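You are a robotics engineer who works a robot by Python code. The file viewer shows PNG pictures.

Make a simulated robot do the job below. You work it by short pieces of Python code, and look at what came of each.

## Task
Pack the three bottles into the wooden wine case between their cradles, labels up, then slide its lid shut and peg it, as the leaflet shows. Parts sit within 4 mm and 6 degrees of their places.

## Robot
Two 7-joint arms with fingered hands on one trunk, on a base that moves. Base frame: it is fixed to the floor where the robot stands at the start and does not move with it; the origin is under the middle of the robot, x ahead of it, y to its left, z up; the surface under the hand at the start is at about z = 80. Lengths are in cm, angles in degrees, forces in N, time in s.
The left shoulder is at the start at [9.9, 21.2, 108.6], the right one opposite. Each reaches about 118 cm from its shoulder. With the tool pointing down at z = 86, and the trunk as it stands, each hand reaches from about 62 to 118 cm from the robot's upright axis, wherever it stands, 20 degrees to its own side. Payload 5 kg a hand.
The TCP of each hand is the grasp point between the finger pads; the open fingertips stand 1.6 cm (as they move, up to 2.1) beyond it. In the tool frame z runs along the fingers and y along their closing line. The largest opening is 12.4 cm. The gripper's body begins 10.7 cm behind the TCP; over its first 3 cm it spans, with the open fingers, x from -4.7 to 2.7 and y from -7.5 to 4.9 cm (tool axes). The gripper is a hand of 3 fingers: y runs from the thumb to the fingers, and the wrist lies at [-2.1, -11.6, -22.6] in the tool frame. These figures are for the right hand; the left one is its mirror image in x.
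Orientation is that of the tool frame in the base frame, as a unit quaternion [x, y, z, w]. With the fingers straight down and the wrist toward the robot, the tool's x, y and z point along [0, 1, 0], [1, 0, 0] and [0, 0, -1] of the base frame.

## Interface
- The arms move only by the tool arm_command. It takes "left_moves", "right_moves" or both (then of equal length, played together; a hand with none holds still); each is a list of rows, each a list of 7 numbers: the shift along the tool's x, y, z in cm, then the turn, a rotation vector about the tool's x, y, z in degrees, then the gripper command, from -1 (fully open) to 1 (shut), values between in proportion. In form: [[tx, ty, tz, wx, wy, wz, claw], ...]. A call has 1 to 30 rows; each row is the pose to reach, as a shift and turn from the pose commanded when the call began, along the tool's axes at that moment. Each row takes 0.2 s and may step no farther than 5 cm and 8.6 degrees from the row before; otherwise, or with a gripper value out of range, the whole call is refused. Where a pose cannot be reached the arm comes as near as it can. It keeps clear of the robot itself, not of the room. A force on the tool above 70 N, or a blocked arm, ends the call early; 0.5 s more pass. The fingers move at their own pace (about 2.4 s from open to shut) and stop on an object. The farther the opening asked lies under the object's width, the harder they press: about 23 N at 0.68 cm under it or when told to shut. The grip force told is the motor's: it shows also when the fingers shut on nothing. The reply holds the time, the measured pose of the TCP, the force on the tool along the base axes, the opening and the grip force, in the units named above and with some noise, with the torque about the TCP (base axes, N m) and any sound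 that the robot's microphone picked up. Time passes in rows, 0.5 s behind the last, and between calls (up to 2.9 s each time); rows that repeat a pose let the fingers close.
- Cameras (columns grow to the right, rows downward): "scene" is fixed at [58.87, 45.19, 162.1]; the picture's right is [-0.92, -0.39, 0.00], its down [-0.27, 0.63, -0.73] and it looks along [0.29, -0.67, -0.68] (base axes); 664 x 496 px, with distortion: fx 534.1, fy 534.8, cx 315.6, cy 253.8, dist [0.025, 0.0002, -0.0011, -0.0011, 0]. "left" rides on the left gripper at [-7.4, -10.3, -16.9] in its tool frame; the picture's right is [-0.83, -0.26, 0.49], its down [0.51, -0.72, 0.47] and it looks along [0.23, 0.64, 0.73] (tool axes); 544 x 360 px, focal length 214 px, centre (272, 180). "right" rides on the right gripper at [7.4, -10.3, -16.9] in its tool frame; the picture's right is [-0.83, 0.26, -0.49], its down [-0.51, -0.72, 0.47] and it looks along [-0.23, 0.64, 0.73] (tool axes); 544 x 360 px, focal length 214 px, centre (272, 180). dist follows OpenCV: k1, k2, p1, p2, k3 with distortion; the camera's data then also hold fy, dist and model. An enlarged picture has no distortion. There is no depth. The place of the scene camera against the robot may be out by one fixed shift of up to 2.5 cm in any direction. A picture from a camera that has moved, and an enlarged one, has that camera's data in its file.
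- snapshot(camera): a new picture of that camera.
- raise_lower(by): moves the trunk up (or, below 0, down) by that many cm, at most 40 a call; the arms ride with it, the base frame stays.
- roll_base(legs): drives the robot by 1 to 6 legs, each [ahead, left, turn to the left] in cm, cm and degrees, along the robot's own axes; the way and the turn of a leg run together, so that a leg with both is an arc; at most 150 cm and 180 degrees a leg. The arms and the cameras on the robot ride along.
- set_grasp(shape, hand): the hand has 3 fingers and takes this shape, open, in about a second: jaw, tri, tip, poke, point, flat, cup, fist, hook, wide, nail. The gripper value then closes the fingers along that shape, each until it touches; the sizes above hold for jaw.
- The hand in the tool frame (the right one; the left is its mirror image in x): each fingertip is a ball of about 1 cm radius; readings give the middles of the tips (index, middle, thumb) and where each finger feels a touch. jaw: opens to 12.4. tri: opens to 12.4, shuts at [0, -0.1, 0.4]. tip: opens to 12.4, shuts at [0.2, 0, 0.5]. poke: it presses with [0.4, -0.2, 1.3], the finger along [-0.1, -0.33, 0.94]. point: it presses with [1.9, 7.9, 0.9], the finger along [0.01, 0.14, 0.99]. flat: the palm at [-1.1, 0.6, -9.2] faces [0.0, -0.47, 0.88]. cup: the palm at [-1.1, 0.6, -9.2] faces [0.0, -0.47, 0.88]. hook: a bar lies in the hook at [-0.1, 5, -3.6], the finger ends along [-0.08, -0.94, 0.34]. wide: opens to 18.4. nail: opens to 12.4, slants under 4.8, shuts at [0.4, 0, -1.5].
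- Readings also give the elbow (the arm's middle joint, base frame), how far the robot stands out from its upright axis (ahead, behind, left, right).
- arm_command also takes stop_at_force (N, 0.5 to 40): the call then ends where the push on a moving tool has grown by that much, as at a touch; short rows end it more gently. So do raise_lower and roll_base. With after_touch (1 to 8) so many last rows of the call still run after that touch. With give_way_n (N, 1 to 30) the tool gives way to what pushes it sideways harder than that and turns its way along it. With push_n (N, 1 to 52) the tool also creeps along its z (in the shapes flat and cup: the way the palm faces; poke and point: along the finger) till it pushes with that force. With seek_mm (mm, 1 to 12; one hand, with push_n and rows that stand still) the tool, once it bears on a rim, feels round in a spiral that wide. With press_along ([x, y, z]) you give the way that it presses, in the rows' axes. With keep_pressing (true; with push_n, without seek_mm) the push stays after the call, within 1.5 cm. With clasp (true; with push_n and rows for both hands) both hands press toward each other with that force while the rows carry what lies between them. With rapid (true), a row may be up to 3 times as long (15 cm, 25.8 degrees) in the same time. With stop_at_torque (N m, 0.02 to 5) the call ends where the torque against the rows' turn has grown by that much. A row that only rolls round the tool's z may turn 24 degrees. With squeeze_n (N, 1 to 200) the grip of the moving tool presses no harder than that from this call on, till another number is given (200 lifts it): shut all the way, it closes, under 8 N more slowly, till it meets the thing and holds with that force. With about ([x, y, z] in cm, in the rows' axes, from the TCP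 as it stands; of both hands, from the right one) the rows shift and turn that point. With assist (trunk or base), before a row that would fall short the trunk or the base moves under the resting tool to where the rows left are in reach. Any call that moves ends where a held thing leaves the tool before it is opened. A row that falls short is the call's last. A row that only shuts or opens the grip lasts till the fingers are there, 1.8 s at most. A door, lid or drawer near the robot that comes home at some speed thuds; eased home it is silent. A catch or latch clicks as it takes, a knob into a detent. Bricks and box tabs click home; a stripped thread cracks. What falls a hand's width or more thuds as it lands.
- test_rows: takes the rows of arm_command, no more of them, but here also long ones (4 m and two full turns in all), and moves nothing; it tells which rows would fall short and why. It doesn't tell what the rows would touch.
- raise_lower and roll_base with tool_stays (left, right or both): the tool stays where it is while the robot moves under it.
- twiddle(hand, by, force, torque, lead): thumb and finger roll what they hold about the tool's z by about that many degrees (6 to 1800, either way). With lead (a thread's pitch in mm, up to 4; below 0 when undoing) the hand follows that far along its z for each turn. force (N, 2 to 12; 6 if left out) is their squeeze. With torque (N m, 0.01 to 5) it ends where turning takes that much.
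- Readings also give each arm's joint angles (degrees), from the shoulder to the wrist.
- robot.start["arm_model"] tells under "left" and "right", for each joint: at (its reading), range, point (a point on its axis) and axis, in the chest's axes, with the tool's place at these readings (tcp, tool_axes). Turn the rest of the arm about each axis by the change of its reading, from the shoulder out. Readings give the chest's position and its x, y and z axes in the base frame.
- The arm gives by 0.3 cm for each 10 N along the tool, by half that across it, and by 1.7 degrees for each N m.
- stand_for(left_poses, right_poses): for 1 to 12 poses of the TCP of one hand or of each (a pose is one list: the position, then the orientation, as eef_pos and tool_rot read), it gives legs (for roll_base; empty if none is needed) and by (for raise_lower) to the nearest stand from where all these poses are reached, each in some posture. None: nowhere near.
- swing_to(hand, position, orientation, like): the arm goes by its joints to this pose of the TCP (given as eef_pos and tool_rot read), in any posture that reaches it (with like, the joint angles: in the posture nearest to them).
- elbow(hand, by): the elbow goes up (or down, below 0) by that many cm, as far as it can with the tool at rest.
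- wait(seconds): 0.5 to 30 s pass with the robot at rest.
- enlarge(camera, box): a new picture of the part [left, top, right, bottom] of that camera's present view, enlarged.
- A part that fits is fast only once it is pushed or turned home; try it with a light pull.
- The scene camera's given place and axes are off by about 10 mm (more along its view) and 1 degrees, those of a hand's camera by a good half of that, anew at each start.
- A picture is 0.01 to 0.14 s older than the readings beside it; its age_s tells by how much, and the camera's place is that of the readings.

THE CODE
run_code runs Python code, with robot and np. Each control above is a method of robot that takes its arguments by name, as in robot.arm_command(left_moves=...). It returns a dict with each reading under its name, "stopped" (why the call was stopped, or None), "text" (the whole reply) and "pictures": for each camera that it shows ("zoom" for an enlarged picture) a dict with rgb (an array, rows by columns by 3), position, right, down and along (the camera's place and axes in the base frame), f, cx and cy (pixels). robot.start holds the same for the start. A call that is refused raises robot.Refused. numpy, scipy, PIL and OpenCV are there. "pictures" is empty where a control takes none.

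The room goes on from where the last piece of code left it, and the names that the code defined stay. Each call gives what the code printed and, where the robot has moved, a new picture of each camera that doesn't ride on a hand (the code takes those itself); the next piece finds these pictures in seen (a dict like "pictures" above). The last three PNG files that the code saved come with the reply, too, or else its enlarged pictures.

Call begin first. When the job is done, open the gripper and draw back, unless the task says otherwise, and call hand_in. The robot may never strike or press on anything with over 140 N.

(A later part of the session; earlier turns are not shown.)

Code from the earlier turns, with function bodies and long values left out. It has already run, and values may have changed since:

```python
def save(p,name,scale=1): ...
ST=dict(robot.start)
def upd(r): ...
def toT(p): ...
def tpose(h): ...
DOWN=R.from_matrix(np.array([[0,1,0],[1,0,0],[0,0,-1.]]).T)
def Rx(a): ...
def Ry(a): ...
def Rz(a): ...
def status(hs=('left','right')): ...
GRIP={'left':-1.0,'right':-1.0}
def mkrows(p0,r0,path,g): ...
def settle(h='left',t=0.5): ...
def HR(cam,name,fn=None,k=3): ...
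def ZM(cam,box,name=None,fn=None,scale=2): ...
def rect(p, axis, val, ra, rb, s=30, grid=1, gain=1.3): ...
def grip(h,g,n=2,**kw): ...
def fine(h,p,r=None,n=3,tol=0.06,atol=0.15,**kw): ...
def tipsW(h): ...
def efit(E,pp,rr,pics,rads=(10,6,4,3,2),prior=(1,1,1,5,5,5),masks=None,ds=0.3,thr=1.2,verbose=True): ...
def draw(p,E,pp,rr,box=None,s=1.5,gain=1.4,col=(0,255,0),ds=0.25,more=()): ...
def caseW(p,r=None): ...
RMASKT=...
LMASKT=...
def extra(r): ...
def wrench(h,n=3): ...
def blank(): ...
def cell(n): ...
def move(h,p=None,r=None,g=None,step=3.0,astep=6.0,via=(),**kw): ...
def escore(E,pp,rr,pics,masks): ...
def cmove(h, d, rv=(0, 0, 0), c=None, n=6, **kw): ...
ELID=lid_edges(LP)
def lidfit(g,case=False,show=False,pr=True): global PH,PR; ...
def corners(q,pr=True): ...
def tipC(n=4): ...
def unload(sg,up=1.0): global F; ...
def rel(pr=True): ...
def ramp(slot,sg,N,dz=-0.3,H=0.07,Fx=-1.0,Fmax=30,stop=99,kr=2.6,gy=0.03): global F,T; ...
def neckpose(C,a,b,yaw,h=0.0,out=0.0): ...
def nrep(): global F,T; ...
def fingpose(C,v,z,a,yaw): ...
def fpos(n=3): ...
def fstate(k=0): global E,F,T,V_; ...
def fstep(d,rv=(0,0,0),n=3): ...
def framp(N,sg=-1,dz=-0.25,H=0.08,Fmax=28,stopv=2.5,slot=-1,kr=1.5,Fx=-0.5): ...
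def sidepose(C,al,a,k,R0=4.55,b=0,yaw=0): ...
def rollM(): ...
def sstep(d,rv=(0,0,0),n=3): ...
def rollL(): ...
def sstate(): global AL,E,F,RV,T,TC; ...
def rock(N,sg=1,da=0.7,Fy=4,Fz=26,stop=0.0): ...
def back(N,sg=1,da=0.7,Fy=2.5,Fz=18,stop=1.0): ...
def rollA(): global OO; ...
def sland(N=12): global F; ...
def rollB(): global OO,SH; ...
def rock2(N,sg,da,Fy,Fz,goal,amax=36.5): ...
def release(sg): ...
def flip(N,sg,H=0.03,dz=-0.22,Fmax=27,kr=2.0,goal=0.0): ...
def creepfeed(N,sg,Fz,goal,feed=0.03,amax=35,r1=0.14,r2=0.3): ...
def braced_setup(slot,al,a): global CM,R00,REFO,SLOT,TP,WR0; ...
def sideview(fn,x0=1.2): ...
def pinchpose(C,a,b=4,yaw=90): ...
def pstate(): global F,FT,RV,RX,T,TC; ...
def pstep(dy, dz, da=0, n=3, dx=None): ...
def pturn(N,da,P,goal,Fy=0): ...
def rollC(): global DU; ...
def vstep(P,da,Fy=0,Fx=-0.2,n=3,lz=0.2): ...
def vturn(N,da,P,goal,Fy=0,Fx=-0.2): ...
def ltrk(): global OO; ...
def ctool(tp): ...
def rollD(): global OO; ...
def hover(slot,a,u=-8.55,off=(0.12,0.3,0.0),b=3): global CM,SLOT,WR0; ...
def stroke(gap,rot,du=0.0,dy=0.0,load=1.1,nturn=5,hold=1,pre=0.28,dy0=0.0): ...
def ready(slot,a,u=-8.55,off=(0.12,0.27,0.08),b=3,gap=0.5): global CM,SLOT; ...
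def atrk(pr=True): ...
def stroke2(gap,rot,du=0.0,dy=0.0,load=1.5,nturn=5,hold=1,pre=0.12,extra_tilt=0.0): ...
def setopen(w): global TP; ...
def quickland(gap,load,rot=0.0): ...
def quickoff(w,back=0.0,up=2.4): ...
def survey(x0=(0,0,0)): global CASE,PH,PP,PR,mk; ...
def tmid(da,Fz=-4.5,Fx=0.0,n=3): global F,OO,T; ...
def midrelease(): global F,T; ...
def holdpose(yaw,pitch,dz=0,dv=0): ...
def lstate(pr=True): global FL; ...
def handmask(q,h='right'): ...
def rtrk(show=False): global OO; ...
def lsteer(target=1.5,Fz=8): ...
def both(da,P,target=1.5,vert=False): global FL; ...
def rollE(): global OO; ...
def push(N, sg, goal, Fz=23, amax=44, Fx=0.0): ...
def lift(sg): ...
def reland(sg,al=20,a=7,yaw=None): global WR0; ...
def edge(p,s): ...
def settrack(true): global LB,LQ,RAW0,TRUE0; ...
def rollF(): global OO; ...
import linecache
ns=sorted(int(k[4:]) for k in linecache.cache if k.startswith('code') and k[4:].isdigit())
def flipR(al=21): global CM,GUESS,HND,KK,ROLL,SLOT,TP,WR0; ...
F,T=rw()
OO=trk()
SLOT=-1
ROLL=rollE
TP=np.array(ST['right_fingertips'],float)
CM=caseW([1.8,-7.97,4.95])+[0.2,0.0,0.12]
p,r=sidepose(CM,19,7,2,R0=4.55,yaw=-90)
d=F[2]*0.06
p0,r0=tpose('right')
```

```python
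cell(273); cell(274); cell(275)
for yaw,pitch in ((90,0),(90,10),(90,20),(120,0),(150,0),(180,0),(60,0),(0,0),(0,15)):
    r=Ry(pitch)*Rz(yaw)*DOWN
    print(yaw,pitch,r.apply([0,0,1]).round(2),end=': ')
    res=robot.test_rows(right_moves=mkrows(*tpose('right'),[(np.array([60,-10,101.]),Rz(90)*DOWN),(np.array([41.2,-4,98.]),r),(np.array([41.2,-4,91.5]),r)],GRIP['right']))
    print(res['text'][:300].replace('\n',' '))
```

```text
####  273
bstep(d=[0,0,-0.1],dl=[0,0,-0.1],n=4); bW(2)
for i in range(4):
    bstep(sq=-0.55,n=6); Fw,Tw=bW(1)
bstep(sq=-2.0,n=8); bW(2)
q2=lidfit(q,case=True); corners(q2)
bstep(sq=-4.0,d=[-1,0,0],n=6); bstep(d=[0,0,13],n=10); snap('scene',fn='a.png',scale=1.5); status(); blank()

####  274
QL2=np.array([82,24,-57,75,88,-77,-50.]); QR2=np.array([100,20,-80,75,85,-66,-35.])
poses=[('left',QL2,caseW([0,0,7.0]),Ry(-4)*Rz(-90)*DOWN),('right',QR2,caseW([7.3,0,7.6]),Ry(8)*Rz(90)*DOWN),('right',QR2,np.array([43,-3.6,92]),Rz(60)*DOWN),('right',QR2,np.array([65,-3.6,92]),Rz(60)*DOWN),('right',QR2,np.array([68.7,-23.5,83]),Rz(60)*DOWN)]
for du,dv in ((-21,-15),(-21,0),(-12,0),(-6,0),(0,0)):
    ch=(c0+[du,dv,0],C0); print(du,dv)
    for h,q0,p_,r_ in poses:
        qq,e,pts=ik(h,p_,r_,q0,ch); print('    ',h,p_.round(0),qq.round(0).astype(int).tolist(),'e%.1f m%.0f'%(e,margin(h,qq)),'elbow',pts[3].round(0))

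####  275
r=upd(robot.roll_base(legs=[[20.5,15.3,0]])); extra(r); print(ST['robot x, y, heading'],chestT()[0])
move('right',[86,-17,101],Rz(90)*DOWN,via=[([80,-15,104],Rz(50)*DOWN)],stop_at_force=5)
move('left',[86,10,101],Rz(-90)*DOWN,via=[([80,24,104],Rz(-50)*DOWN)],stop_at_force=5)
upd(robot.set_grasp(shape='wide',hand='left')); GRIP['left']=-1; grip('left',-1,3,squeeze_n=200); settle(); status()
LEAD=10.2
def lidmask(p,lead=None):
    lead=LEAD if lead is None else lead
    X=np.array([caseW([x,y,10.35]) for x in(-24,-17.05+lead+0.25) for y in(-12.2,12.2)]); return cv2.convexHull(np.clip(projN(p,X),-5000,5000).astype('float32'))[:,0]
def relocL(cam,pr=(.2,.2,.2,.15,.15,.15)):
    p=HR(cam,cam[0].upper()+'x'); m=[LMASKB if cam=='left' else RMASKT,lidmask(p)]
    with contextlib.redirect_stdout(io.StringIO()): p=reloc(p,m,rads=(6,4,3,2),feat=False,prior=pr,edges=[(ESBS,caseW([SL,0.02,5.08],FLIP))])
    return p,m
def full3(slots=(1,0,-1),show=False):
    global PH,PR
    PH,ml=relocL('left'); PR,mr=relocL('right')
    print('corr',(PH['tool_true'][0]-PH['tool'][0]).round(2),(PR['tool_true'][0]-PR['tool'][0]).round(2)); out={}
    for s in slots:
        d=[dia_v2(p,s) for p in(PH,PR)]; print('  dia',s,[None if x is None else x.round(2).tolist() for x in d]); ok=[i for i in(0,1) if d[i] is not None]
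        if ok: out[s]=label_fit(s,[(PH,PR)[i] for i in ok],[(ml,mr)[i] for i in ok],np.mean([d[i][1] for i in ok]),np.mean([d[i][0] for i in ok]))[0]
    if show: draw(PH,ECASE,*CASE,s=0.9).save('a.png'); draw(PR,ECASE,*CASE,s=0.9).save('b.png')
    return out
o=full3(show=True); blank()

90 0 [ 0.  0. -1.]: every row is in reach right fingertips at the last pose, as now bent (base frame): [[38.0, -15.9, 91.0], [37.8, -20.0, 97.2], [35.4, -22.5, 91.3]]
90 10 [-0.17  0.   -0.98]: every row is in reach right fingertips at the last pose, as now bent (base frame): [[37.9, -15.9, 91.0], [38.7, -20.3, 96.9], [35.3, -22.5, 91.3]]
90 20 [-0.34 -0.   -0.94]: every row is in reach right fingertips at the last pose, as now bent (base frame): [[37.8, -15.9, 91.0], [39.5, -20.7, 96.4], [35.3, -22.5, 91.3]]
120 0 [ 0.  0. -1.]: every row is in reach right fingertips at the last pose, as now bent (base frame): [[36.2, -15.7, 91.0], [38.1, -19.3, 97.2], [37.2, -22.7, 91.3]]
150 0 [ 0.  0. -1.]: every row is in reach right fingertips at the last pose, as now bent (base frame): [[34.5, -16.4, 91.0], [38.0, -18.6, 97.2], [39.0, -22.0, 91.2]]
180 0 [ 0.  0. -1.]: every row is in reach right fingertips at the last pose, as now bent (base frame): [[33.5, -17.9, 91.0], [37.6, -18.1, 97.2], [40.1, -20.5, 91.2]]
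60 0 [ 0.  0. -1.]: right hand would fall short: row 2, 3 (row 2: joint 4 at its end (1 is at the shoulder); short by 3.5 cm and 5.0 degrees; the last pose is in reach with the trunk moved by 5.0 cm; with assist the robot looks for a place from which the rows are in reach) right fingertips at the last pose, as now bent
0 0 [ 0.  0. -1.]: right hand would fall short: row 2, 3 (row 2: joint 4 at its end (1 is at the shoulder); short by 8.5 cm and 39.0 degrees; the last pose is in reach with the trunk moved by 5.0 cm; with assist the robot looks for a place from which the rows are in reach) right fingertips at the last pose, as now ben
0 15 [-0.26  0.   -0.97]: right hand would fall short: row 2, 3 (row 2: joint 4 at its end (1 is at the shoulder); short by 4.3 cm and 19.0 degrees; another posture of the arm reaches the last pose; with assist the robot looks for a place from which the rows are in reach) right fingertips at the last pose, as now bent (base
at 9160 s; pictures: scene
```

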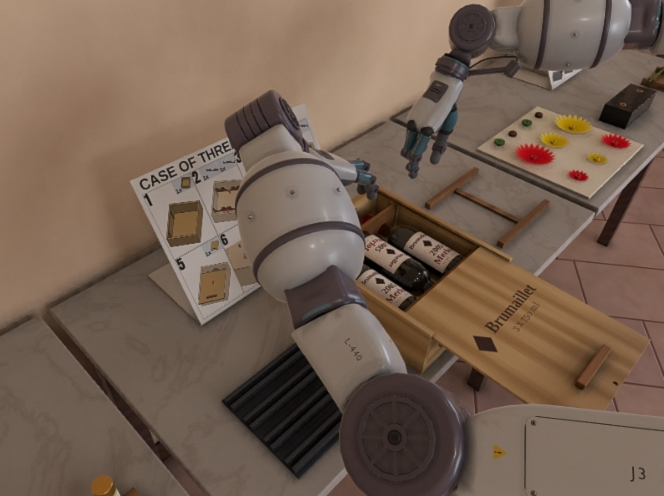

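```python
import re
L_=[n for n in ns if re.search(r'LEAD\s*[-+]?=',''.join(linecache.cache['code%d'%n][2]))]; print(L_)
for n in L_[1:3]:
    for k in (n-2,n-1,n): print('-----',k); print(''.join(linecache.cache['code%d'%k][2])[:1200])
```

```text
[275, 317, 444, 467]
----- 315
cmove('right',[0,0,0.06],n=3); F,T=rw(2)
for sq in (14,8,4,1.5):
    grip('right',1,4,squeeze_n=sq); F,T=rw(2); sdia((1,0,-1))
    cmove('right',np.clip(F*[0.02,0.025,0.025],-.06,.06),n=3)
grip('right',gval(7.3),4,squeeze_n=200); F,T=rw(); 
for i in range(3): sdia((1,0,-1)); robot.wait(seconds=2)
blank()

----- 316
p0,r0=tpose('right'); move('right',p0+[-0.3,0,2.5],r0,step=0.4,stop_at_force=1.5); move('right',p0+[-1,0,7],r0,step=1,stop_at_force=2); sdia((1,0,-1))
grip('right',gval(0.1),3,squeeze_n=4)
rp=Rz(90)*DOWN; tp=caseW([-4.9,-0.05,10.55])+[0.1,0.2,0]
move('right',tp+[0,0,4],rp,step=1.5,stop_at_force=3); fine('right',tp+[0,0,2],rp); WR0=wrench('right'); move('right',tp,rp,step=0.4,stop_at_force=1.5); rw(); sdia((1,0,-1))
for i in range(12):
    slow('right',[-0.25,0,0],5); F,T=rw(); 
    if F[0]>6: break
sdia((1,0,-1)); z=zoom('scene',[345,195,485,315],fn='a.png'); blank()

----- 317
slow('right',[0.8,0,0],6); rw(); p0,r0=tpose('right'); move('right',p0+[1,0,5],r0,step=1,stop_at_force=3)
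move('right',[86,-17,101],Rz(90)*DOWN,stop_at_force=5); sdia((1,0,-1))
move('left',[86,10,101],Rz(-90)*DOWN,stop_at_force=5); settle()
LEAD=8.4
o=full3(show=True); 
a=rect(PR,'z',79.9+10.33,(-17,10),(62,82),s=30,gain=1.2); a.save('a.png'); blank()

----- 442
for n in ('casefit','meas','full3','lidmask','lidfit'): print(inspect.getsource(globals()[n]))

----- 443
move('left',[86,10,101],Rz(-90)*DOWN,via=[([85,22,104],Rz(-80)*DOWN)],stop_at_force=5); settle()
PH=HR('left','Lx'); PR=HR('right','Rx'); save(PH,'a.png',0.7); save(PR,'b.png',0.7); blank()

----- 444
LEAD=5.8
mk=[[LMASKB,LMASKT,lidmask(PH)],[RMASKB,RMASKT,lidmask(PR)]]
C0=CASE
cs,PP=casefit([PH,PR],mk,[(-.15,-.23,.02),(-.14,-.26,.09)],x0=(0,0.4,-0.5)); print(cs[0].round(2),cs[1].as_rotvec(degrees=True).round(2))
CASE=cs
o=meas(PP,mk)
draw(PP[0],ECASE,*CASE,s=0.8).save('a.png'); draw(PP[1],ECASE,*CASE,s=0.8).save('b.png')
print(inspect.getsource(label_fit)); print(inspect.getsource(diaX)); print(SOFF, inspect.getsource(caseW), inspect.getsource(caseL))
at 9160 s; pictures: none, as the robot has not moved
```

```python
settrack({1:(0.09,-5.7),0:(0.10,-4.15),-1:(0.07,7.85)})
move('right',[44,-5,99],Rz(90)*DOWN,via=[([65,-12,102],Rz(90)*DOWN)],step=2.5,stop_at_force=4); settle(); status(); atrk(); print()
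g=(np.array([36.7,-4.15,89.8]),Rz(0.33)*Ry(-0.9))
q=lidfit(g,show=True); corners(q); blank()
```

```text
{1: (np.float64(0.18741022099444393), np.float64(-4.08413894761654)), 0: (np.float64(0.19178710394667497), np.float64(-2.504462475896165)), -1: (np.float64(0.1503924086757671), np.float64(9.179036536489539))}
left p [ 85.86   9.9  101.12] rv/DOWN [ -0.03   0.18 -90.08] F [0.09 0.58 0.3 ] T [ 0.01 -0.03  0.  ] open 18.3 grip 0.0
    q [87.1, 28.7, -48.8, 68.4, 90.5, -87.7, -58.8] elbow [ 48.16  38.46 113.11]
right p [44.04 -5.26 99.05] rv/DOWN [-0.07  0.35 90.17] F [ 0.2  -0.24 -0.4 ] T [ 0.01  0.01 -0.02] open 5.19 grip 0.0
    q [121.8, 49.9, -113.2, 138.3, 84.4, -38.2, -3.1] elbow [ 41.34 -59.26 133.79]
[L u0.10 -6.2 | M u0.11 -4.5 | R u0.07 7.6] 
  lid [36.57 -3.98 89.75] rv [ 0.2  -1.27  0.64] score 393
  front top corners (u past face, v, z): L [ 6.14 13.1  10.61] R [  6.29 -12.41  10.52] roll/pitch/yaw [ 0.2  -1.27  0.32]
at 9180 s; pictures: scene, a.png, b.png, z.png
```

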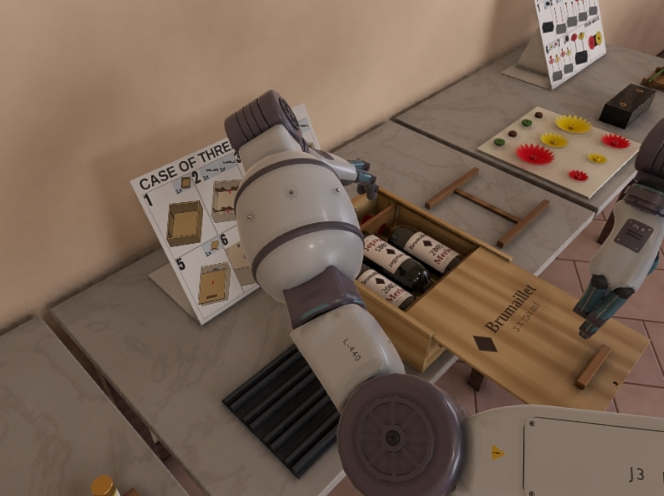

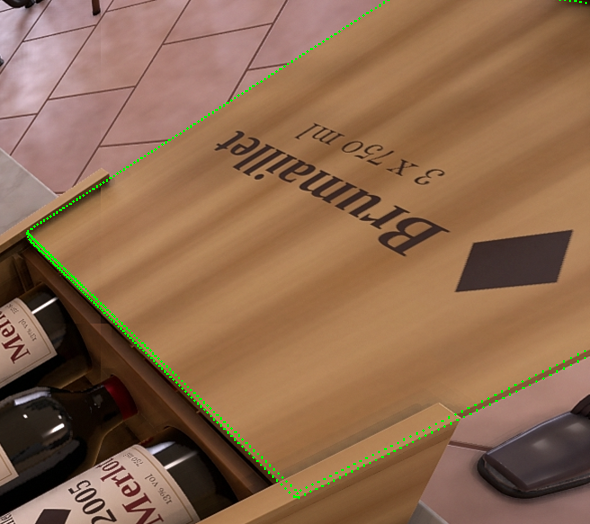

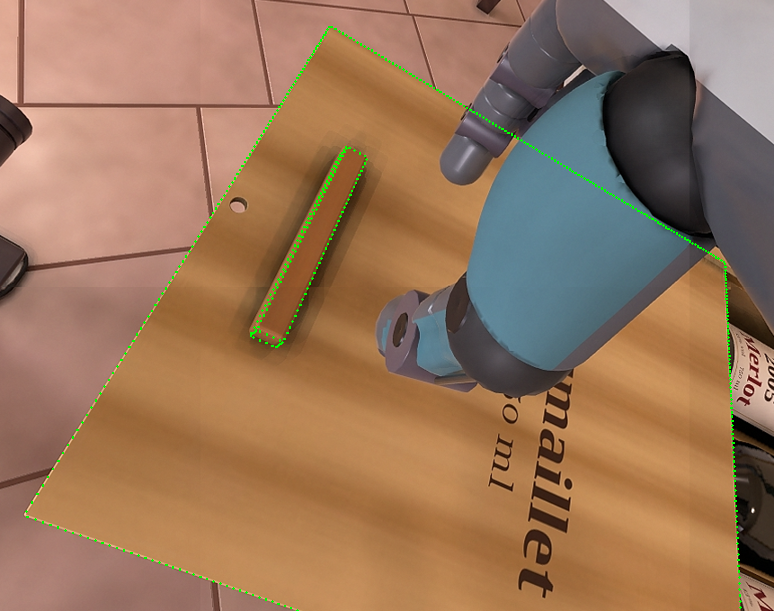

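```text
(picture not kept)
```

```python
print(TP)
for yaw,pitch in ((100,0),(100,10),(110,0),(120,0),(120,10),(150,0),(180,0)):
    r=Ry(pitch)*Rz(yaw)*DOWN
    print(yaw,pitch,end=': ')
    P=lambda u,z:(np.array([u,-4.0,z])-r.apply(TP[2]),r)
    res=robot.test_rows(right_moves=mkrows(*tpose('right'),[P(36,97),P(34.5,89.5),P(48,89.7),P(61.8,89.95),P(58,95)],GRIP['right']))
    print(res['text'][:200].replace('\n',' '))
r=Rz(180)*DOWN
res=robot.test_rows(right_moves=mkrows(*tpose('right'),[(np.array([41.1,-4,97]),r),(np.array([41.1,-4,91.4]),r),(np.array([54,-4,91.6]),r),(np.array([67.3,-4,91.9]),r),(np.array([67.3,-4,97]),r)],GRIP['right'])); print(res['text'][:200])
```

```text
[[ 0.02  3.47  0.48]
 [-1.33 -0.38 -5.69]
 [-0.03 -3.62  0.29]]
100 0: every row is in reach right fingertips at the last pose, as now bent (base frame): [[53.8, -18.1, 94.8], [54.3, -22.2, 101.0], [52.4, -25.1, 95.0]]
100 10: every row is in reach right fingertips at the last pose, as now bent (base frame): [[53.8, -18.1, 95.0], [55.3, -22.6, 100.8], [52.4, -25.1, 95.0]]
110 0: every row is in reach right fingertips at the last pose, as now bent (base frame): [[52.6, -18.0, 94.8], [53.8, -21.9, 101.0], [52.4, -25.1, 95.0]]
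120 0: every row is in reach right fingertips at the last pose, as now bent (base frame): [[51.4, -18.1, 94.8], [53.2, -21.7, 101.0], [52.4, -25.1, 95.0]]
120 10: every row is in reach right fingertips at the last pose, as now bent (base frame): [[51.4, -18.1, 95.4], [54.2, -22.1, 101.0], [52.4, -25.1, 95.0]]
150 0: every row is in reach right fingertips at the last pose, as now bent (base frame): [[48.0, -19.5, 94.8], [51.4, -21.8, 101.0], [52.4, -25.1, 95.0]]
180 0: every row is in reach right fingertips at the last pose, as now bent (base frame): [[45.8, -22.5, 94.8], [49.9, -22.7, 101.0], [52.4, -25.1, 95.0]]
every row is in reach
right fingertips at the last pose, as now bent (base frame): [[57.8, -27.2, 96.5], [61.9, -27.5, 102.7], [64.4, -29.9, 96.7]]
at 9180 s; pictures: scene
```

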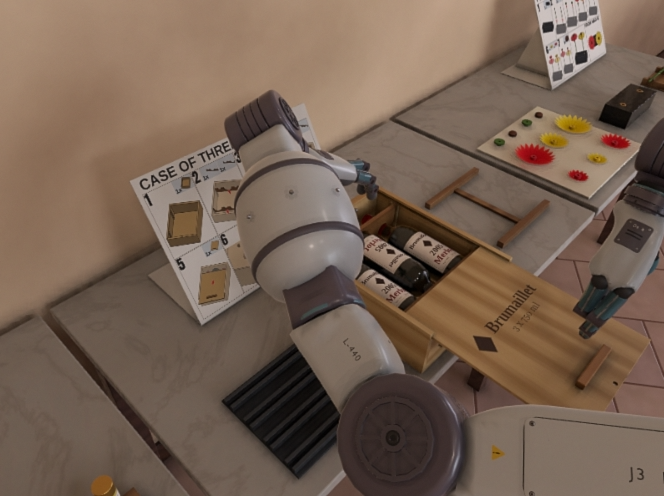

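```python
rL=Rz(105)*DOWN
def PT(u,z,v=-4.0,r=None):
    r=rL if r is None else r
    return np.array([u,v,z])-r.apply(TP[2]),r
move('right',*PT(34.6,96),step=2,stop_at_force=3); move('right',*PT(34.6,89.35),step=1,stop_at_force=2); fine('right',*PT(34.8,89.35)); status(); WR0=wrench('right',2); print(tipsW('right').round(2)); atrk(); print()
z=ZM('right',[150,100,450,360]); save(z,'a.png',1.0); blank()
```

```text
>> right hand out of reach, approached as far as the arm can: row 8 (row 8: joint 4 at its end (1 is at the shoulder); short by 0.7 cm and 1.0 degrees)
  off by [ 0.63 -0.02  0.03] 0.9
left p [ 85.97   9.87 101.12] rv/DOWN [ -0.03   0.18 -90.08] F [ 0.8   0.42 -0.5 ] T [-0.02 -0.04  0.03] open 18.3 grip 0.0
    q [86.8, 28.6, -49.0, 68.2, 90.5, -87.6, -59.0] elbow [ 48.32  38.35 113.5 ]
right p [33.82 -0.5  89.7 ] rv/DOWN [ -0.25   0.33 105.18] F [-0.32 -0.02  0.2 ] T [0.03 0.01 0.  ] open 5.19 grip 0.1
    q [109.5, 38.7, -118.0, 140.8, 64.4, -36.7, 1.7] elbow [ 47.37 -52.17 126.36]
[[32.88  2.85 89.2 ]
 [35.19 -0.47 95.39]
 [34.78 -3.98 89.43]]
[L u0.10 -6.3 | M u0.10 -4.7 | R u0.08 7.5]
at 9191 s; pictures: scene, a.png, z.png
```

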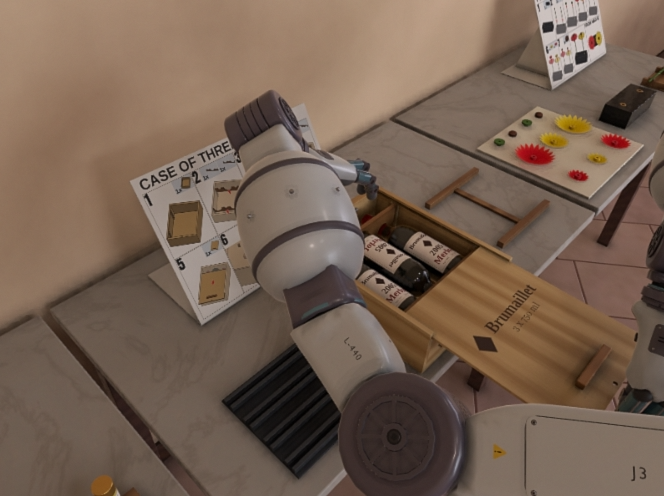

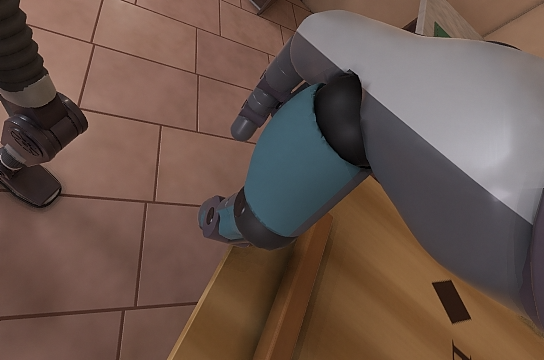

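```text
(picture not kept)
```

```python
p0,r0=tpose('right')
K=[(p0+[d,0,0.015*d],r0) for d in (0.5,1.0,1.5,2.0,2.5,3.0,3.5,4.0,4.0,3.4,2.9)]
r=upd(robot.arm_command(right_moves=mkrows(p0,r0,K,GRIP['right']),stop_at_force=14)); extra(r); print(r['stopped'],toT(ST['right_force'])-WR0[0],ST['right_touch'],ST['time_s'])
upd(robot.wait(seconds=1.0)); atrk(); print(tipsW('right').round(2)); q=lidfit((q[0]+[2.8,0,0.1],q[1]),show=True); corners(q); blank()
```

```text
None [-0.33  0.42  0.24] None 9193.3
[L u0.10 -6.5 | M u0.11 -4.9 | R u0.08 7.7] [[35.8   2.87 89.06]
 [38.11 -0.46 95.25]
 [37.74 -3.9  89.27]]
  lid [39.39 -3.66 89.96] rv [-0.61 -1.19  0.01] score 112
  front top corners (u past face, v, z): L [ 9.1  13.05 10.6 ] R [  8.96 -12.46  10.87] roll/pitch/yaw [-0.62 -1.19 -0.32]
at 9195 s; pictures: scene, a.png, b.png, z.png
```

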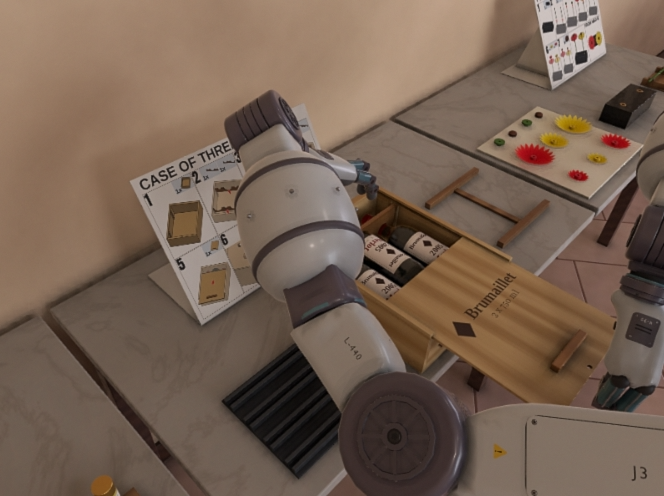

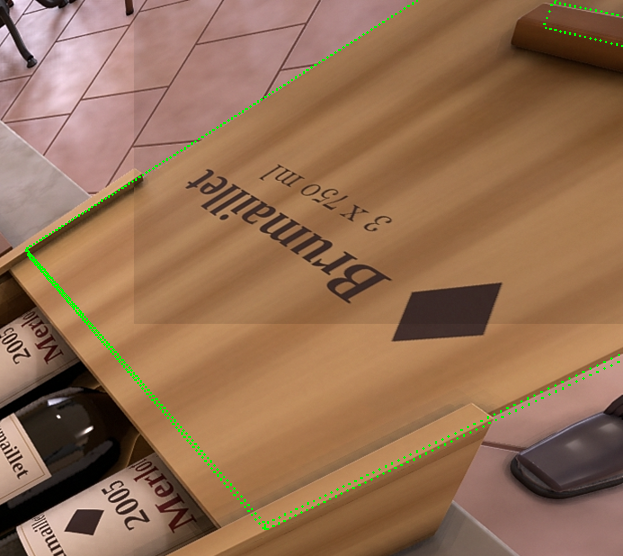

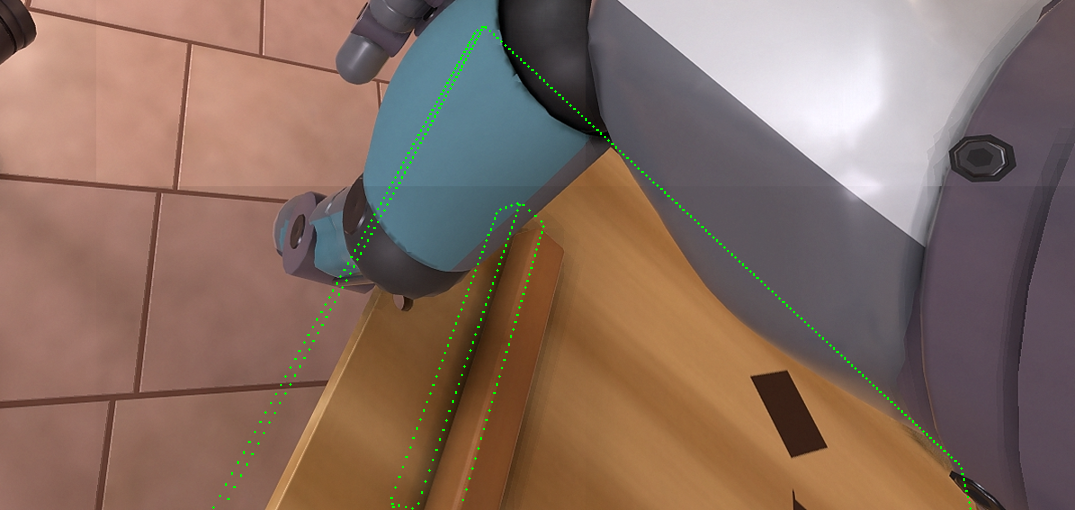

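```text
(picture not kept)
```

```python
p0,r0=tpose('right'); move('right',p0+[-1,0,8],r0,step=1.5,stop_at_force=3); move('right',[47,-5,99],Rz(90)*DOWN,stop_at_force=3)
best=None
settle(); PH=HR('left','Lx'); PR=HR('right','Rx')
for u in (39.8,40.3,40.8,41.3):
    qq=efit(ELID,np.array([u,-4.0,89.9]),Rz(0.5)*Ry(-0.8),[PH,PR],masks=[[LMASKT],[RMASKT]],rads=(10,6,4,3,2),prior=(.5,.5,.5,1.5,1.5,1.5),verbose=False); sc=escore(ELID,*qq,[PH,PR],[[LMASKT],[RMASKT]]); print(u,qq[0].round(2),qq[1].as_rotvec(degrees=True).round(2),sc)
    if best is None or sc>best[0]: best=(sc,qq)
q=best[1]; corners(q); draw(PR,ELID,*q,s=0.9).save('a.png'); atrk(); blank()
```

```text
39.8 [39.93 -4.02 89.96] [ 0.41 -1.83  1.03] 197.4013756143376
40.3 [40.58 -3.98 90.05] [ 0.22 -0.76  0.6 ] 353.7858793826995
40.8 [40.78 -3.96 90.1 ] [ 0.07 -0.4   0.44] 373.9012485797317
41.3 [40.99 -3.96 89.55] [-1.63 -1.27  0.19] 226.1407169364447
  front top corners (u past face, v, z): L [10.4  12.98 10.44] R [ 10.45 -12.53  10.41] roll/pitch/yaw [ 0.07 -0.4   0.12]
[L u0.10 -6.4 | M u0.11 -4.8 | R u0.08 7.8]
at 9204 s; pictures: scene, a.png, z.png
```

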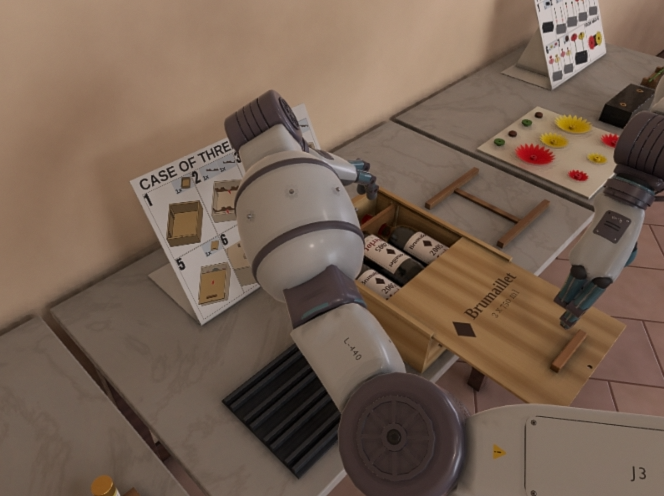

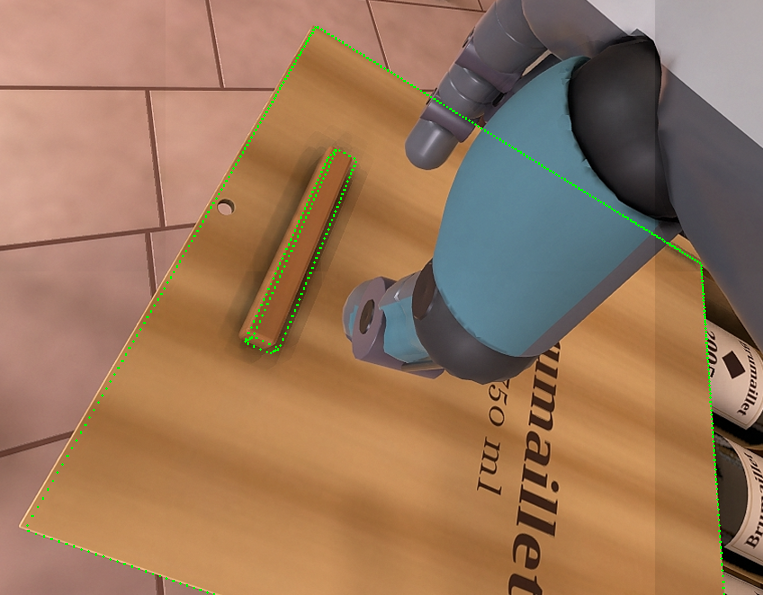

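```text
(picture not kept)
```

```python
rB=Rx(10)*Rz(75)*DOWN
move('right',*PT(75.3,97,-3.8,rB),via=[([62,-6,101],Rz(85)*DOWN)],step=2.5,stop_at_force=3); move('right',*PT(75.3,90.1,-3.8,rB),step=1,stop_at_force=2); fine('right',*PT(75.0,90.1,-3.8,rB)); WR0=wrench('right',2); print(tipsW('right').round(2),ST['right_touch']); atrk(); print()
p0,r0=tpose('right')
K=[(p0+[-d,0,0],r0) for d in (0.5,1.0,1.5,2.0,2.5,3.0,3.5,4.0,4.4,4.6,4.6,4.0,3.4)]
r=upd(robot.arm_command(right_moves=mkrows(p0,r0,K,GRIP['right']),stop_at_force=14)); extra(r); print(r['stopped'],toT(ST['right_force'])-WR0[0],ST['right_touch'],ST['time_s'])
p0,r0=tpose('right'); move('right',p0+[0.5,0,7],r0,step=1.5,stop_at_force=3); move('right',[86,-18,101],Rz(90)*DOWN,stop_at_force=4); settle()
LEAD=7; o=survey(); a=rect(PR,'z',79.9+10.33,(-19,12),(60,80),s=30,gain=1.3); a.save('a.png'); blank()
```

```text
[[76.82  2.89 90.94]
 [77.12 -2.17 96.32]
 [75.11 -3.86 89.93]] None
[L u0.10 -6.5 | M u0.10 -4.8] 
None [ 0.12  0.15 -0.44] None 9226.6
[ 0.02 -0.1  -0.04  0.01 -0.   -0.03 -0.04 -0.01  0.03 -0.04  0.07  0.06 -0.02 -0.05  0.04] [376, 385] med 0.14
[79.71 -4.01 79.9 ] [0.   0.   0.28]
  dia 1 [[0.11, -7.22, 2.29], [0.08, -8.71, 2.24]]
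  slot  1 du 0.15 | dv body 0.02 neck -0.20 | dz body -0.10 neck 0.06 | roll -6.1 [58, 78] med 0.28
  dia 0 [[0.12, -5.6, 2.3], [0.08, -6.7, 2.27]]
  slot  0 du 0.08 | dv body 0.13 neck 0.31 | dz body 0.01 neck 0.02 | roll -9.0 [60, 81] med 0.24
  dia -1 [[0.08, 7.62, 2.19], [0.04, 6.02, 2.35]]
  slot -1 du 0.10 | dv body 0.23 neck 0.03 | dz body -0.11 neck -0.05 | roll 3.7 [78, 55] med 0.38
at 9240 s; pictures: scene, a.png, z.png
```

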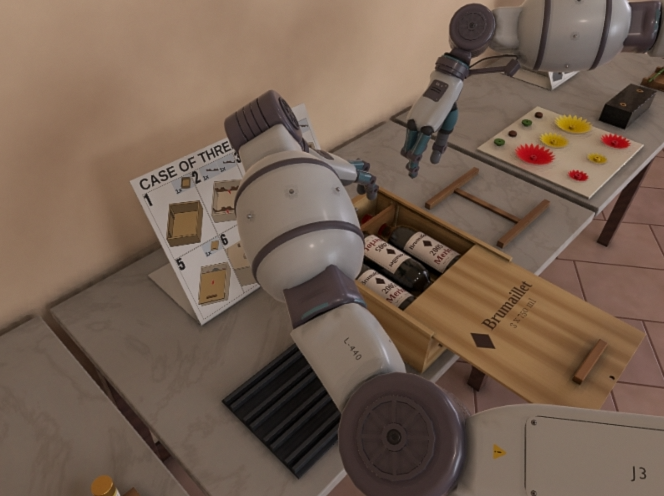

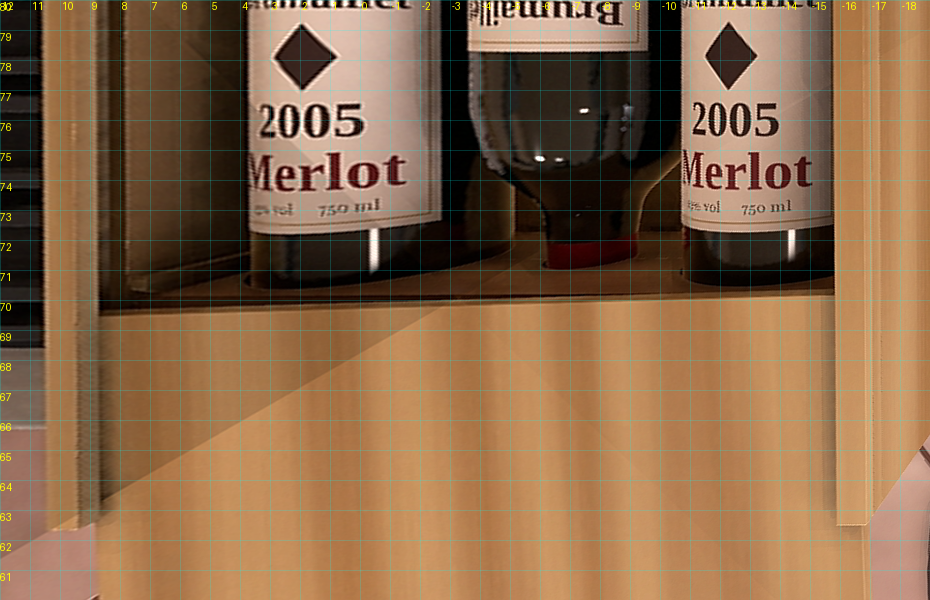

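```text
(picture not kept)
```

```python
move('right',*PT(72.6,96,-7.3,rB),step=2.5,stop_at_force=3); move('right',*PT(72.4,90.75,-7.3,rB),step=1,stop_at_force=2); fine('right',*PT(72.1,90.7,-7.3,rB)); WR0=wrench('right',2); print(tipsW('right').round(2),ST['right_touch'])
p0,r0=tpose('right'); D=tipsW('right')[2][0]-69.85
K=[(p0+[-d*D,0,0],r0) for d in (0.25,0.5,0.7,0.9,1,1,0.7,0.4)]
r=upd(robot.arm_command(right_moves=mkrows(p0,r0,K,GRIP['right']),stop_at_force=14)); extra(r); print(r['stopped'],toT(ST['right_force'])-WR0[0],ST['right_touch'],ST['time_s'])
p0,r0=tpose('right'); move('right',p0+[0.5,0,7],r0,step=1.5,stop_at_force=3); move('right',[86,-18,101],Rz(90)*DOWN,stop_at_force=4); settle()
LEAD=6.4; o=survey(); a=rect(PR,'z',79.9+10.33,(-19,12),(60,80),s=30,gain=1.3); a.save('a.png'); blank()
```

```text
[[73.99 -0.52 91.71]
 [74.27 -5.59 97.09]
 [72.13 -7.4  90.7 ]] None
None [-0.1   1.2   1.15] None 9255.5
[-0.    0.04  0.02  0.04  0.02 -0.04 -0.03 -0.02  0.02  0.02  0.05 -0.04  0.   -0.06  0.09] [387, 399] med 0.15
[79.71 -3.96 79.9 ] [0.  0.  0.3]
  dia 1 [[0.1, -7.68, 2.3], [0.07, -9.06, 2.27]]
  slot  1 du 0.15 | dv body 0.00 neck -0.22 | dz body -0.11 neck 0.09 | roll -6.3 [65, 78] med 0.31
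  dia 0 [[0.12, -5.92, 2.28], [0.09, -7.11, 2.26]]
  slot  0 du 0.08 | dv body 0.13 neck 0.31 | dz body 0.01 neck 0.01 | roll -9.4 [60, 81] med 0.22
  dia -1 [[0.07, 7.92, 2.19], [0.04, 6.3, 2.34]]
  slot -1 du 0.09 | dv body 0.22 neck 0.04 | dz body -0.12 neck -0.03 | roll 4.0 [78, 56] med 0.36
at 9268 s; pictures: scene, a.png, z.png
```

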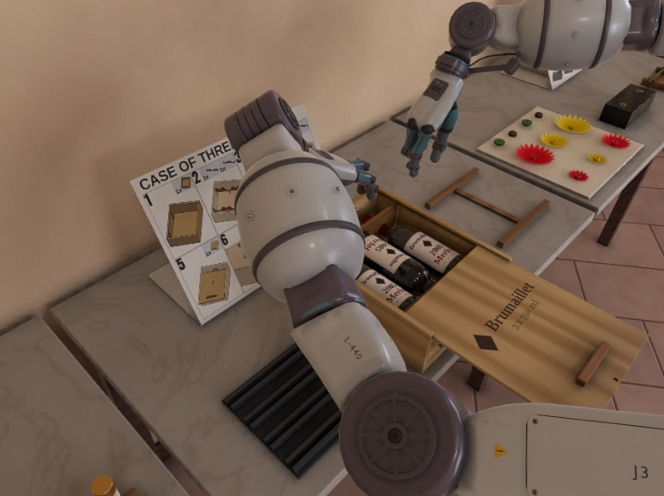

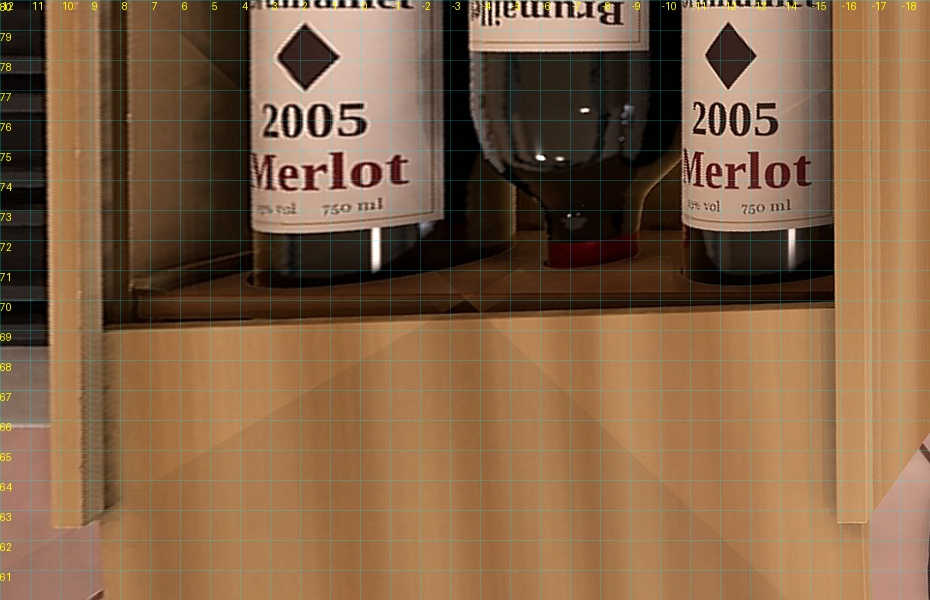

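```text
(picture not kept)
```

```python
settrack({1:(0.09,-6.8),0:(0.10,-5.0),-1:(0.06,8.65)}); ROLL=rollF
move('right',[74,-14,99],Rz(90)*DOWN,step=2,stop_at_force=4); setopen(5.1)
ready(-1,-25,u=-8.58,off=(0.12,0.25,0.08),gap=0.7); print((tipsW('right')-CM).round(2)[[0,2]]); atrk(); print()
stroke(0.7,7.0,du=-0.05,dy=-0.2,load=1.35,nturn=5); upd(robot.wait(seconds=2.0)); atrk(); blank()
```

```text
{1: (np.float64(0.2606295365717166), np.float64(-4.68571407713782)), 0: (np.float64(0.27301592895408433), np.float64(-2.8181329428766486)), -1: (np.float64(0.23375143348620853), np.float64(10.35467409126588))}
right opening 5.96 grip 0.0 tips [[0.03, 4.04, 0.51], [-1.33, -0.38, -5.69], [0.01, -4.07, 0.47]] 
right opening 5.29 grip 0.0 tips [[-0.03, 3.61, 0.39], [-1.33, -0.38, -5.69], [0.0, -3.56, 0.31]] 
[[ 0.17  4.31  1.7 ]
 [ 0.15 -2.16  4.8 ]]
[L u0.09 -7.0 | M u0.10 -5.1 | R u0.06 8.8] 
None None 5.02
[L u0.09 -6.9 | M u0.09 -4.7 | R u0.06 9.6] 
[L u0.09 -7.1 | M u0.10 -5.3 | R u0.06 9.1]
at 9291 s; pictures: scene, z.png
```

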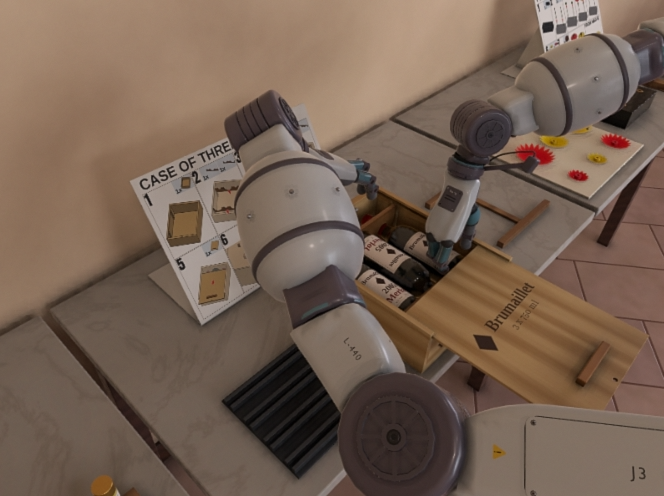

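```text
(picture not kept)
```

```python
setopen(5.05)
ready(-1,-25,u=-8.58,off=(0.12,0.25,0.06),gap=0.7); print((tipsW('right')-CM).round(2)[[0,2]]); atrk(); print()
stroke(0.7,8.3,du=-0.12,dy=-0.2,load=1.4,nturn=5); upd(robot.wait(seconds=2.0)); atrk(); blank()
```

```text
right opening 6.03 grip 0.1 tips [[0.04, 4.03, 0.47], [-1.25, -0.42, -5.69], [0.1, -4.15, 0.42]] 
right opening 5.18 grip 0.0 tips [[0.0, 3.52, 0.5], [-1.28, -0.39, -5.63], [-0.07, -3.63, 0.23]] 
[[ 0.16  4.43  1.42]
 [ 0.22 -1.96  4.64]]
[L u0.10 -7.5 | M u0.11 -5.6 | R u0.07 8.8] 
None None 4.86
[L u0.09 -7.3 | M u0.10 -5.2 | R u0.06 9.1] 
[L u0.09 -7.6 | M u0.10 -5.6 | R u0.07 8.8]
at 9305 s; pictures: scene, z.png
```

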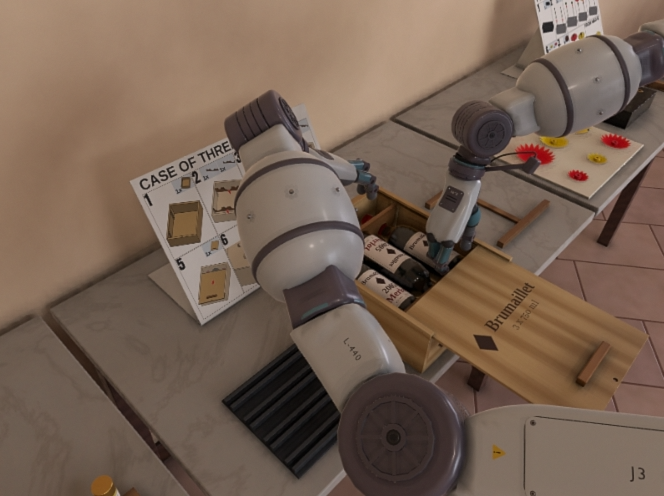

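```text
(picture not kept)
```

```python
setopen(5.05)
ready(-1,-25,u=-8.58,off=(0.12,0.25,0.06),gap=0.7); WR0=wrench('right',2)
p0,r0=tpose('right'); c=CM+[0,0,0.7]
rows=mkrows(p0,r0,[(c+Rx(a).apply(p0-c)+[0,dy,dz],Rx(a)*r0) for a,dy,dz in ((0.25,0,-0.7),(1.1,-0.03,-1.4),(2.3,-0.06,-2.0),(2.3,-0.06,-2.0))],GRIP['right'])
r=upd(robot.arm_command(right_moves=rows)); extra(r); pstate()
p,r=tpose('right'); print([None if t is None else (p+r.apply(t)).round(2) for t in ST['right_touch']]); print(tipsW('right').round(2))
z=ZM('scene',[400,220,490,290]); save(z,'a.png',1); blank()
```

```text
right opening 5.74 grip 0.1 tips [[0.02, 3.89, 0.53], [-1.27, -0.44, -5.68], [-0.02, -4.12, 0.42]] 
right opening 4.81 grip 0.1 tips [[-0.01, 3.5, 0.46], [-1.27, -0.44, -5.68], [-0.05, -3.68, 0.43]] 
[sh 4.6|L u0.27 -11.9 R u0.25 1.4] 9316 Ft [-1.4 -8.9 19.7] T -42 rx -24.0 op 7.38 g0  t(-32 r3.66 0.6,0.5) ROLL 1.36
[None, None, array([ 71.55, -13.66,  88.02])]
[[ 71.57  -7.24  85.66]
 [ 73.13  -8.37  92.81]
 [ 71.58 -13.95  88.74]]
at 9317 s; pictures: scene, a.png, z.png
```

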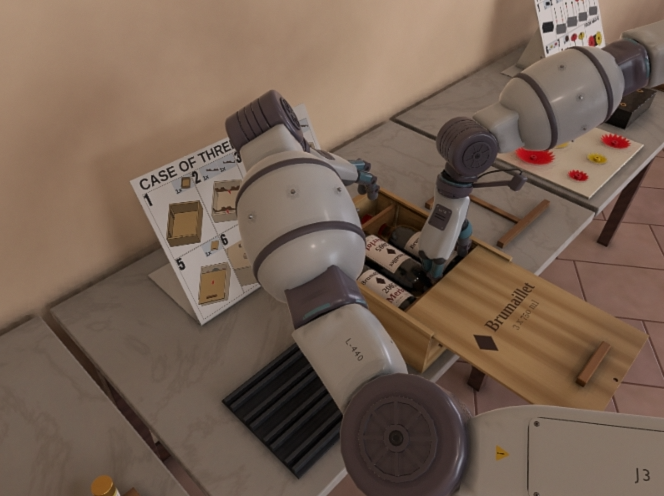

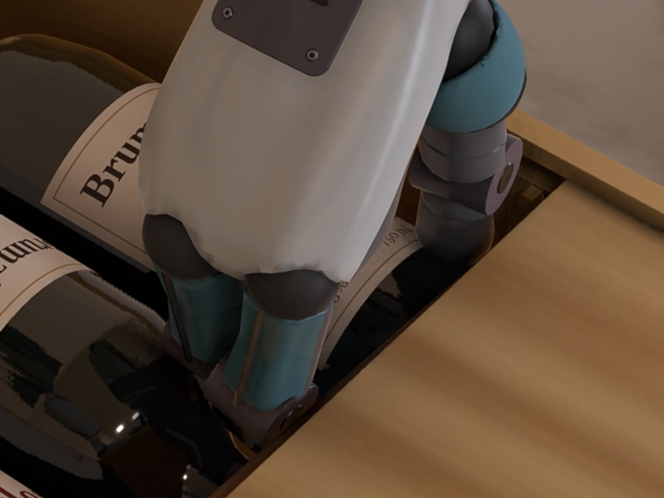

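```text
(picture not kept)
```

```python
M0=-5.6
def rollF():
    global OO
    OO=atrk(False); sh=OO[0][1]-M0 if 0 in OO else 0.0
    print('[sh %.1f|%s]'%(sh,' '.join('%s u%.2f %.1f'%('RML'[s+1],OO[s][0],OO[s][1]-sh) for s in OO if s)),end=' ')
    return OO[SLOT][1]-sh if SLOT in OO else np.nan
ROLL=rollF
for i in range(4):
    pstep(-0.08,np.clip((FT[2]-20)*0.045,-.15,.12),1.2,n=2)
    if not RV>2.5 or abs(T)>75: break
blank()
```

```text
[sh 1.7|L u0.27 -8.3 R u0.25 5.2] 9318 Ft [ -1.4 -11.4  20.5] T -24 rx -22.6 op 7.26 g5  i(81 r3.37 -0.7,0.6) t(-34 r3.72 0.6,0.5) ROLL 5.18
[sh 0.6|L u0.21 -8.4 R u0.21 2.9] 9320 Ft [-0.4 -5.5 17.3] T -27 rx -21.2 op 7.35 g5  i(77 r3.44 -0.8,0.5) t(-36 r3.73 0.6,0.6) ROLL 2.95
[sh -0.2|L u0.21 -8.3 R u0.19 0.6] 9323 Ft [ 0.1 -4.5 17.8] T -10 rx -19.5 op 7.13 g5  i(75 r3.41 -0.6,0.4) t(-39 r3.72 0.6,0.5) ROLL 0.62
at 9324 s; pictures: scene, z.png
```

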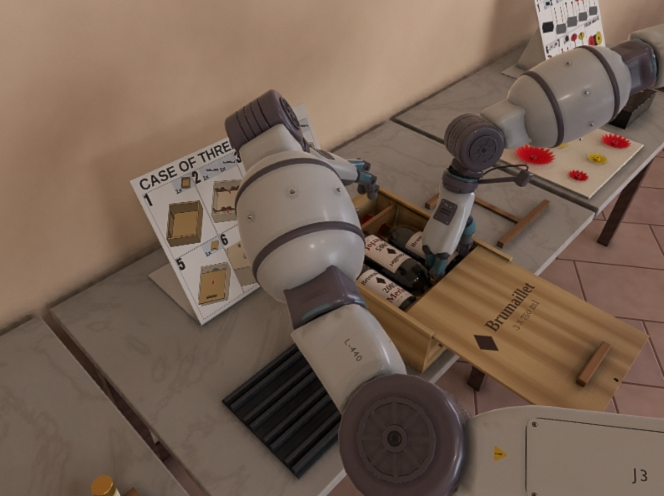

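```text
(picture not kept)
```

```python
def liftoff(back=0.0,D=2.1):
    p0,r0=tpose('right')
    K=[(back,[0,0,D*f]) for f in (0.4,0.8,1.3,1.7)]
    r=upd(robot.arm_command(right_moves=mkrows(p0,r0,[(CM+Rx(a).apply(p0-CM)+np.array(d),Rx(a)*r0) for a,d in K],GRIP['right']))); extra(r)
    upd(robot.wait(seconds=2.5)); print(ST['right_touch'],end=' '); atrk(); print()
liftoff(-0.2); blank()
```

```text
>> stopped in row 4 (right hand): the held thing left the tool; the commanded pose is now the measured one
None [L u0.08 -8.5 | M u0.08 -6.2 | R u0.05 -0.1]
at 9331 s; pictures: scene, z.png
```

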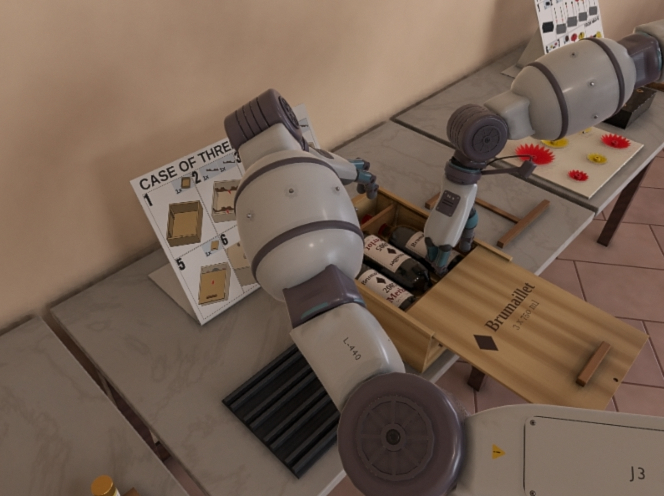

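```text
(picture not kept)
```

```python
p0,r0=tpose('right'); move('right',p0+[0.2,0.3,7],r0,step=1.2,stop_at_force=3)
setopen(5.0); ready(1,25.5,u=-8.55,off=(0.12,0.25,0.08),gap=0.85); print((tipsW('right')-CM).round(2)[[0,2]]); o=atrk(); M0=o[0][1]; print(); WR0=wrench('right',2)
p0,r0=tpose('right'); c=CM+[0,0,0.85]
rows=mkrows(p0,r0,[(c+Rx(a).apply(p0-c)+[0,dy,dz],Rx(a)*r0) for a,dy,dz in ((-0.3,0,-0.8),(-1.3,0.03,-1.6),(-2.8,0.06,-2.3),(-2.8,0.06,-2.3))],GRIP['right'])
r=upd(robot.arm_command(right_moves=rows)); extra(r); pstate()
for i in range(8):
    if not RV<-1.0 or abs(T)>75: break
    pstep(0.07 if FT[1]<9 else 0.0,np.clip((FT[2]-20)*0.045,-.15,.12),-1.2 if RV<-2.5 else -0.7,n=2)
blank()
```

```text
right opening 5.77 grip 0.0 tips [[-0.04, 4.0, 0.45], [-1.32, -0.41, -5.65], [-0.01, -4.1, 0.39]] 
right opening 5.07 grip 0.1 tips [[-0.04, 3.54, 0.52], [-1.32, -0.41, -5.65], [0.0, -3.6, 0.27]] 
touching [None, None, [-0.02, -3.07, 1.06]]
[[ 0.18  2.27  4.85]
 [ 0.07 -4.44  1.92]]
[L u0.08 -8.0 | M u0.08 -6.3 | R u0.05 -0.6] 
[sh 2.3|L u0.18 -5.0 R u0.16 -1.2] 9355 Ft [-0.1  3.2 15.8] T 21 rx 23.5 op 7.27 g5  i(35 r3.80 -0.5,0.3) t(-77 r3.54 0.7,0.4) ROLL -4.96
[sh 3.4|L u0.21 -4.1] 9356 Ft [-0.7  2.4 20.3] T 36 rx 22.2 op 7.36 g5  i(38 r3.76 -0.5,0.4) t(-76 r3.50 0.8,0.3) ROLL -4.14
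[sh 4.0|L u0.20 -3.8] 9358 Ft [-0.2  1.8 19.2] T 47 rx 21.2 op 7.24 g5  i(40 r3.78 -0.5,0.4) t(-75 r3.38 0.7,0.3) ROLL -3.81
[sh 0.0|L u0.22 1.1] 9359 Ft [-1.4  0.9 20.2] T 54 rx 19.9 op 7.32 g5  i(41 r3.76 -0.5,0.5) t(-74 r3.44 0.8,0.4) ROLL 1.11
at 9359 s; pictures: scene, z.png
```

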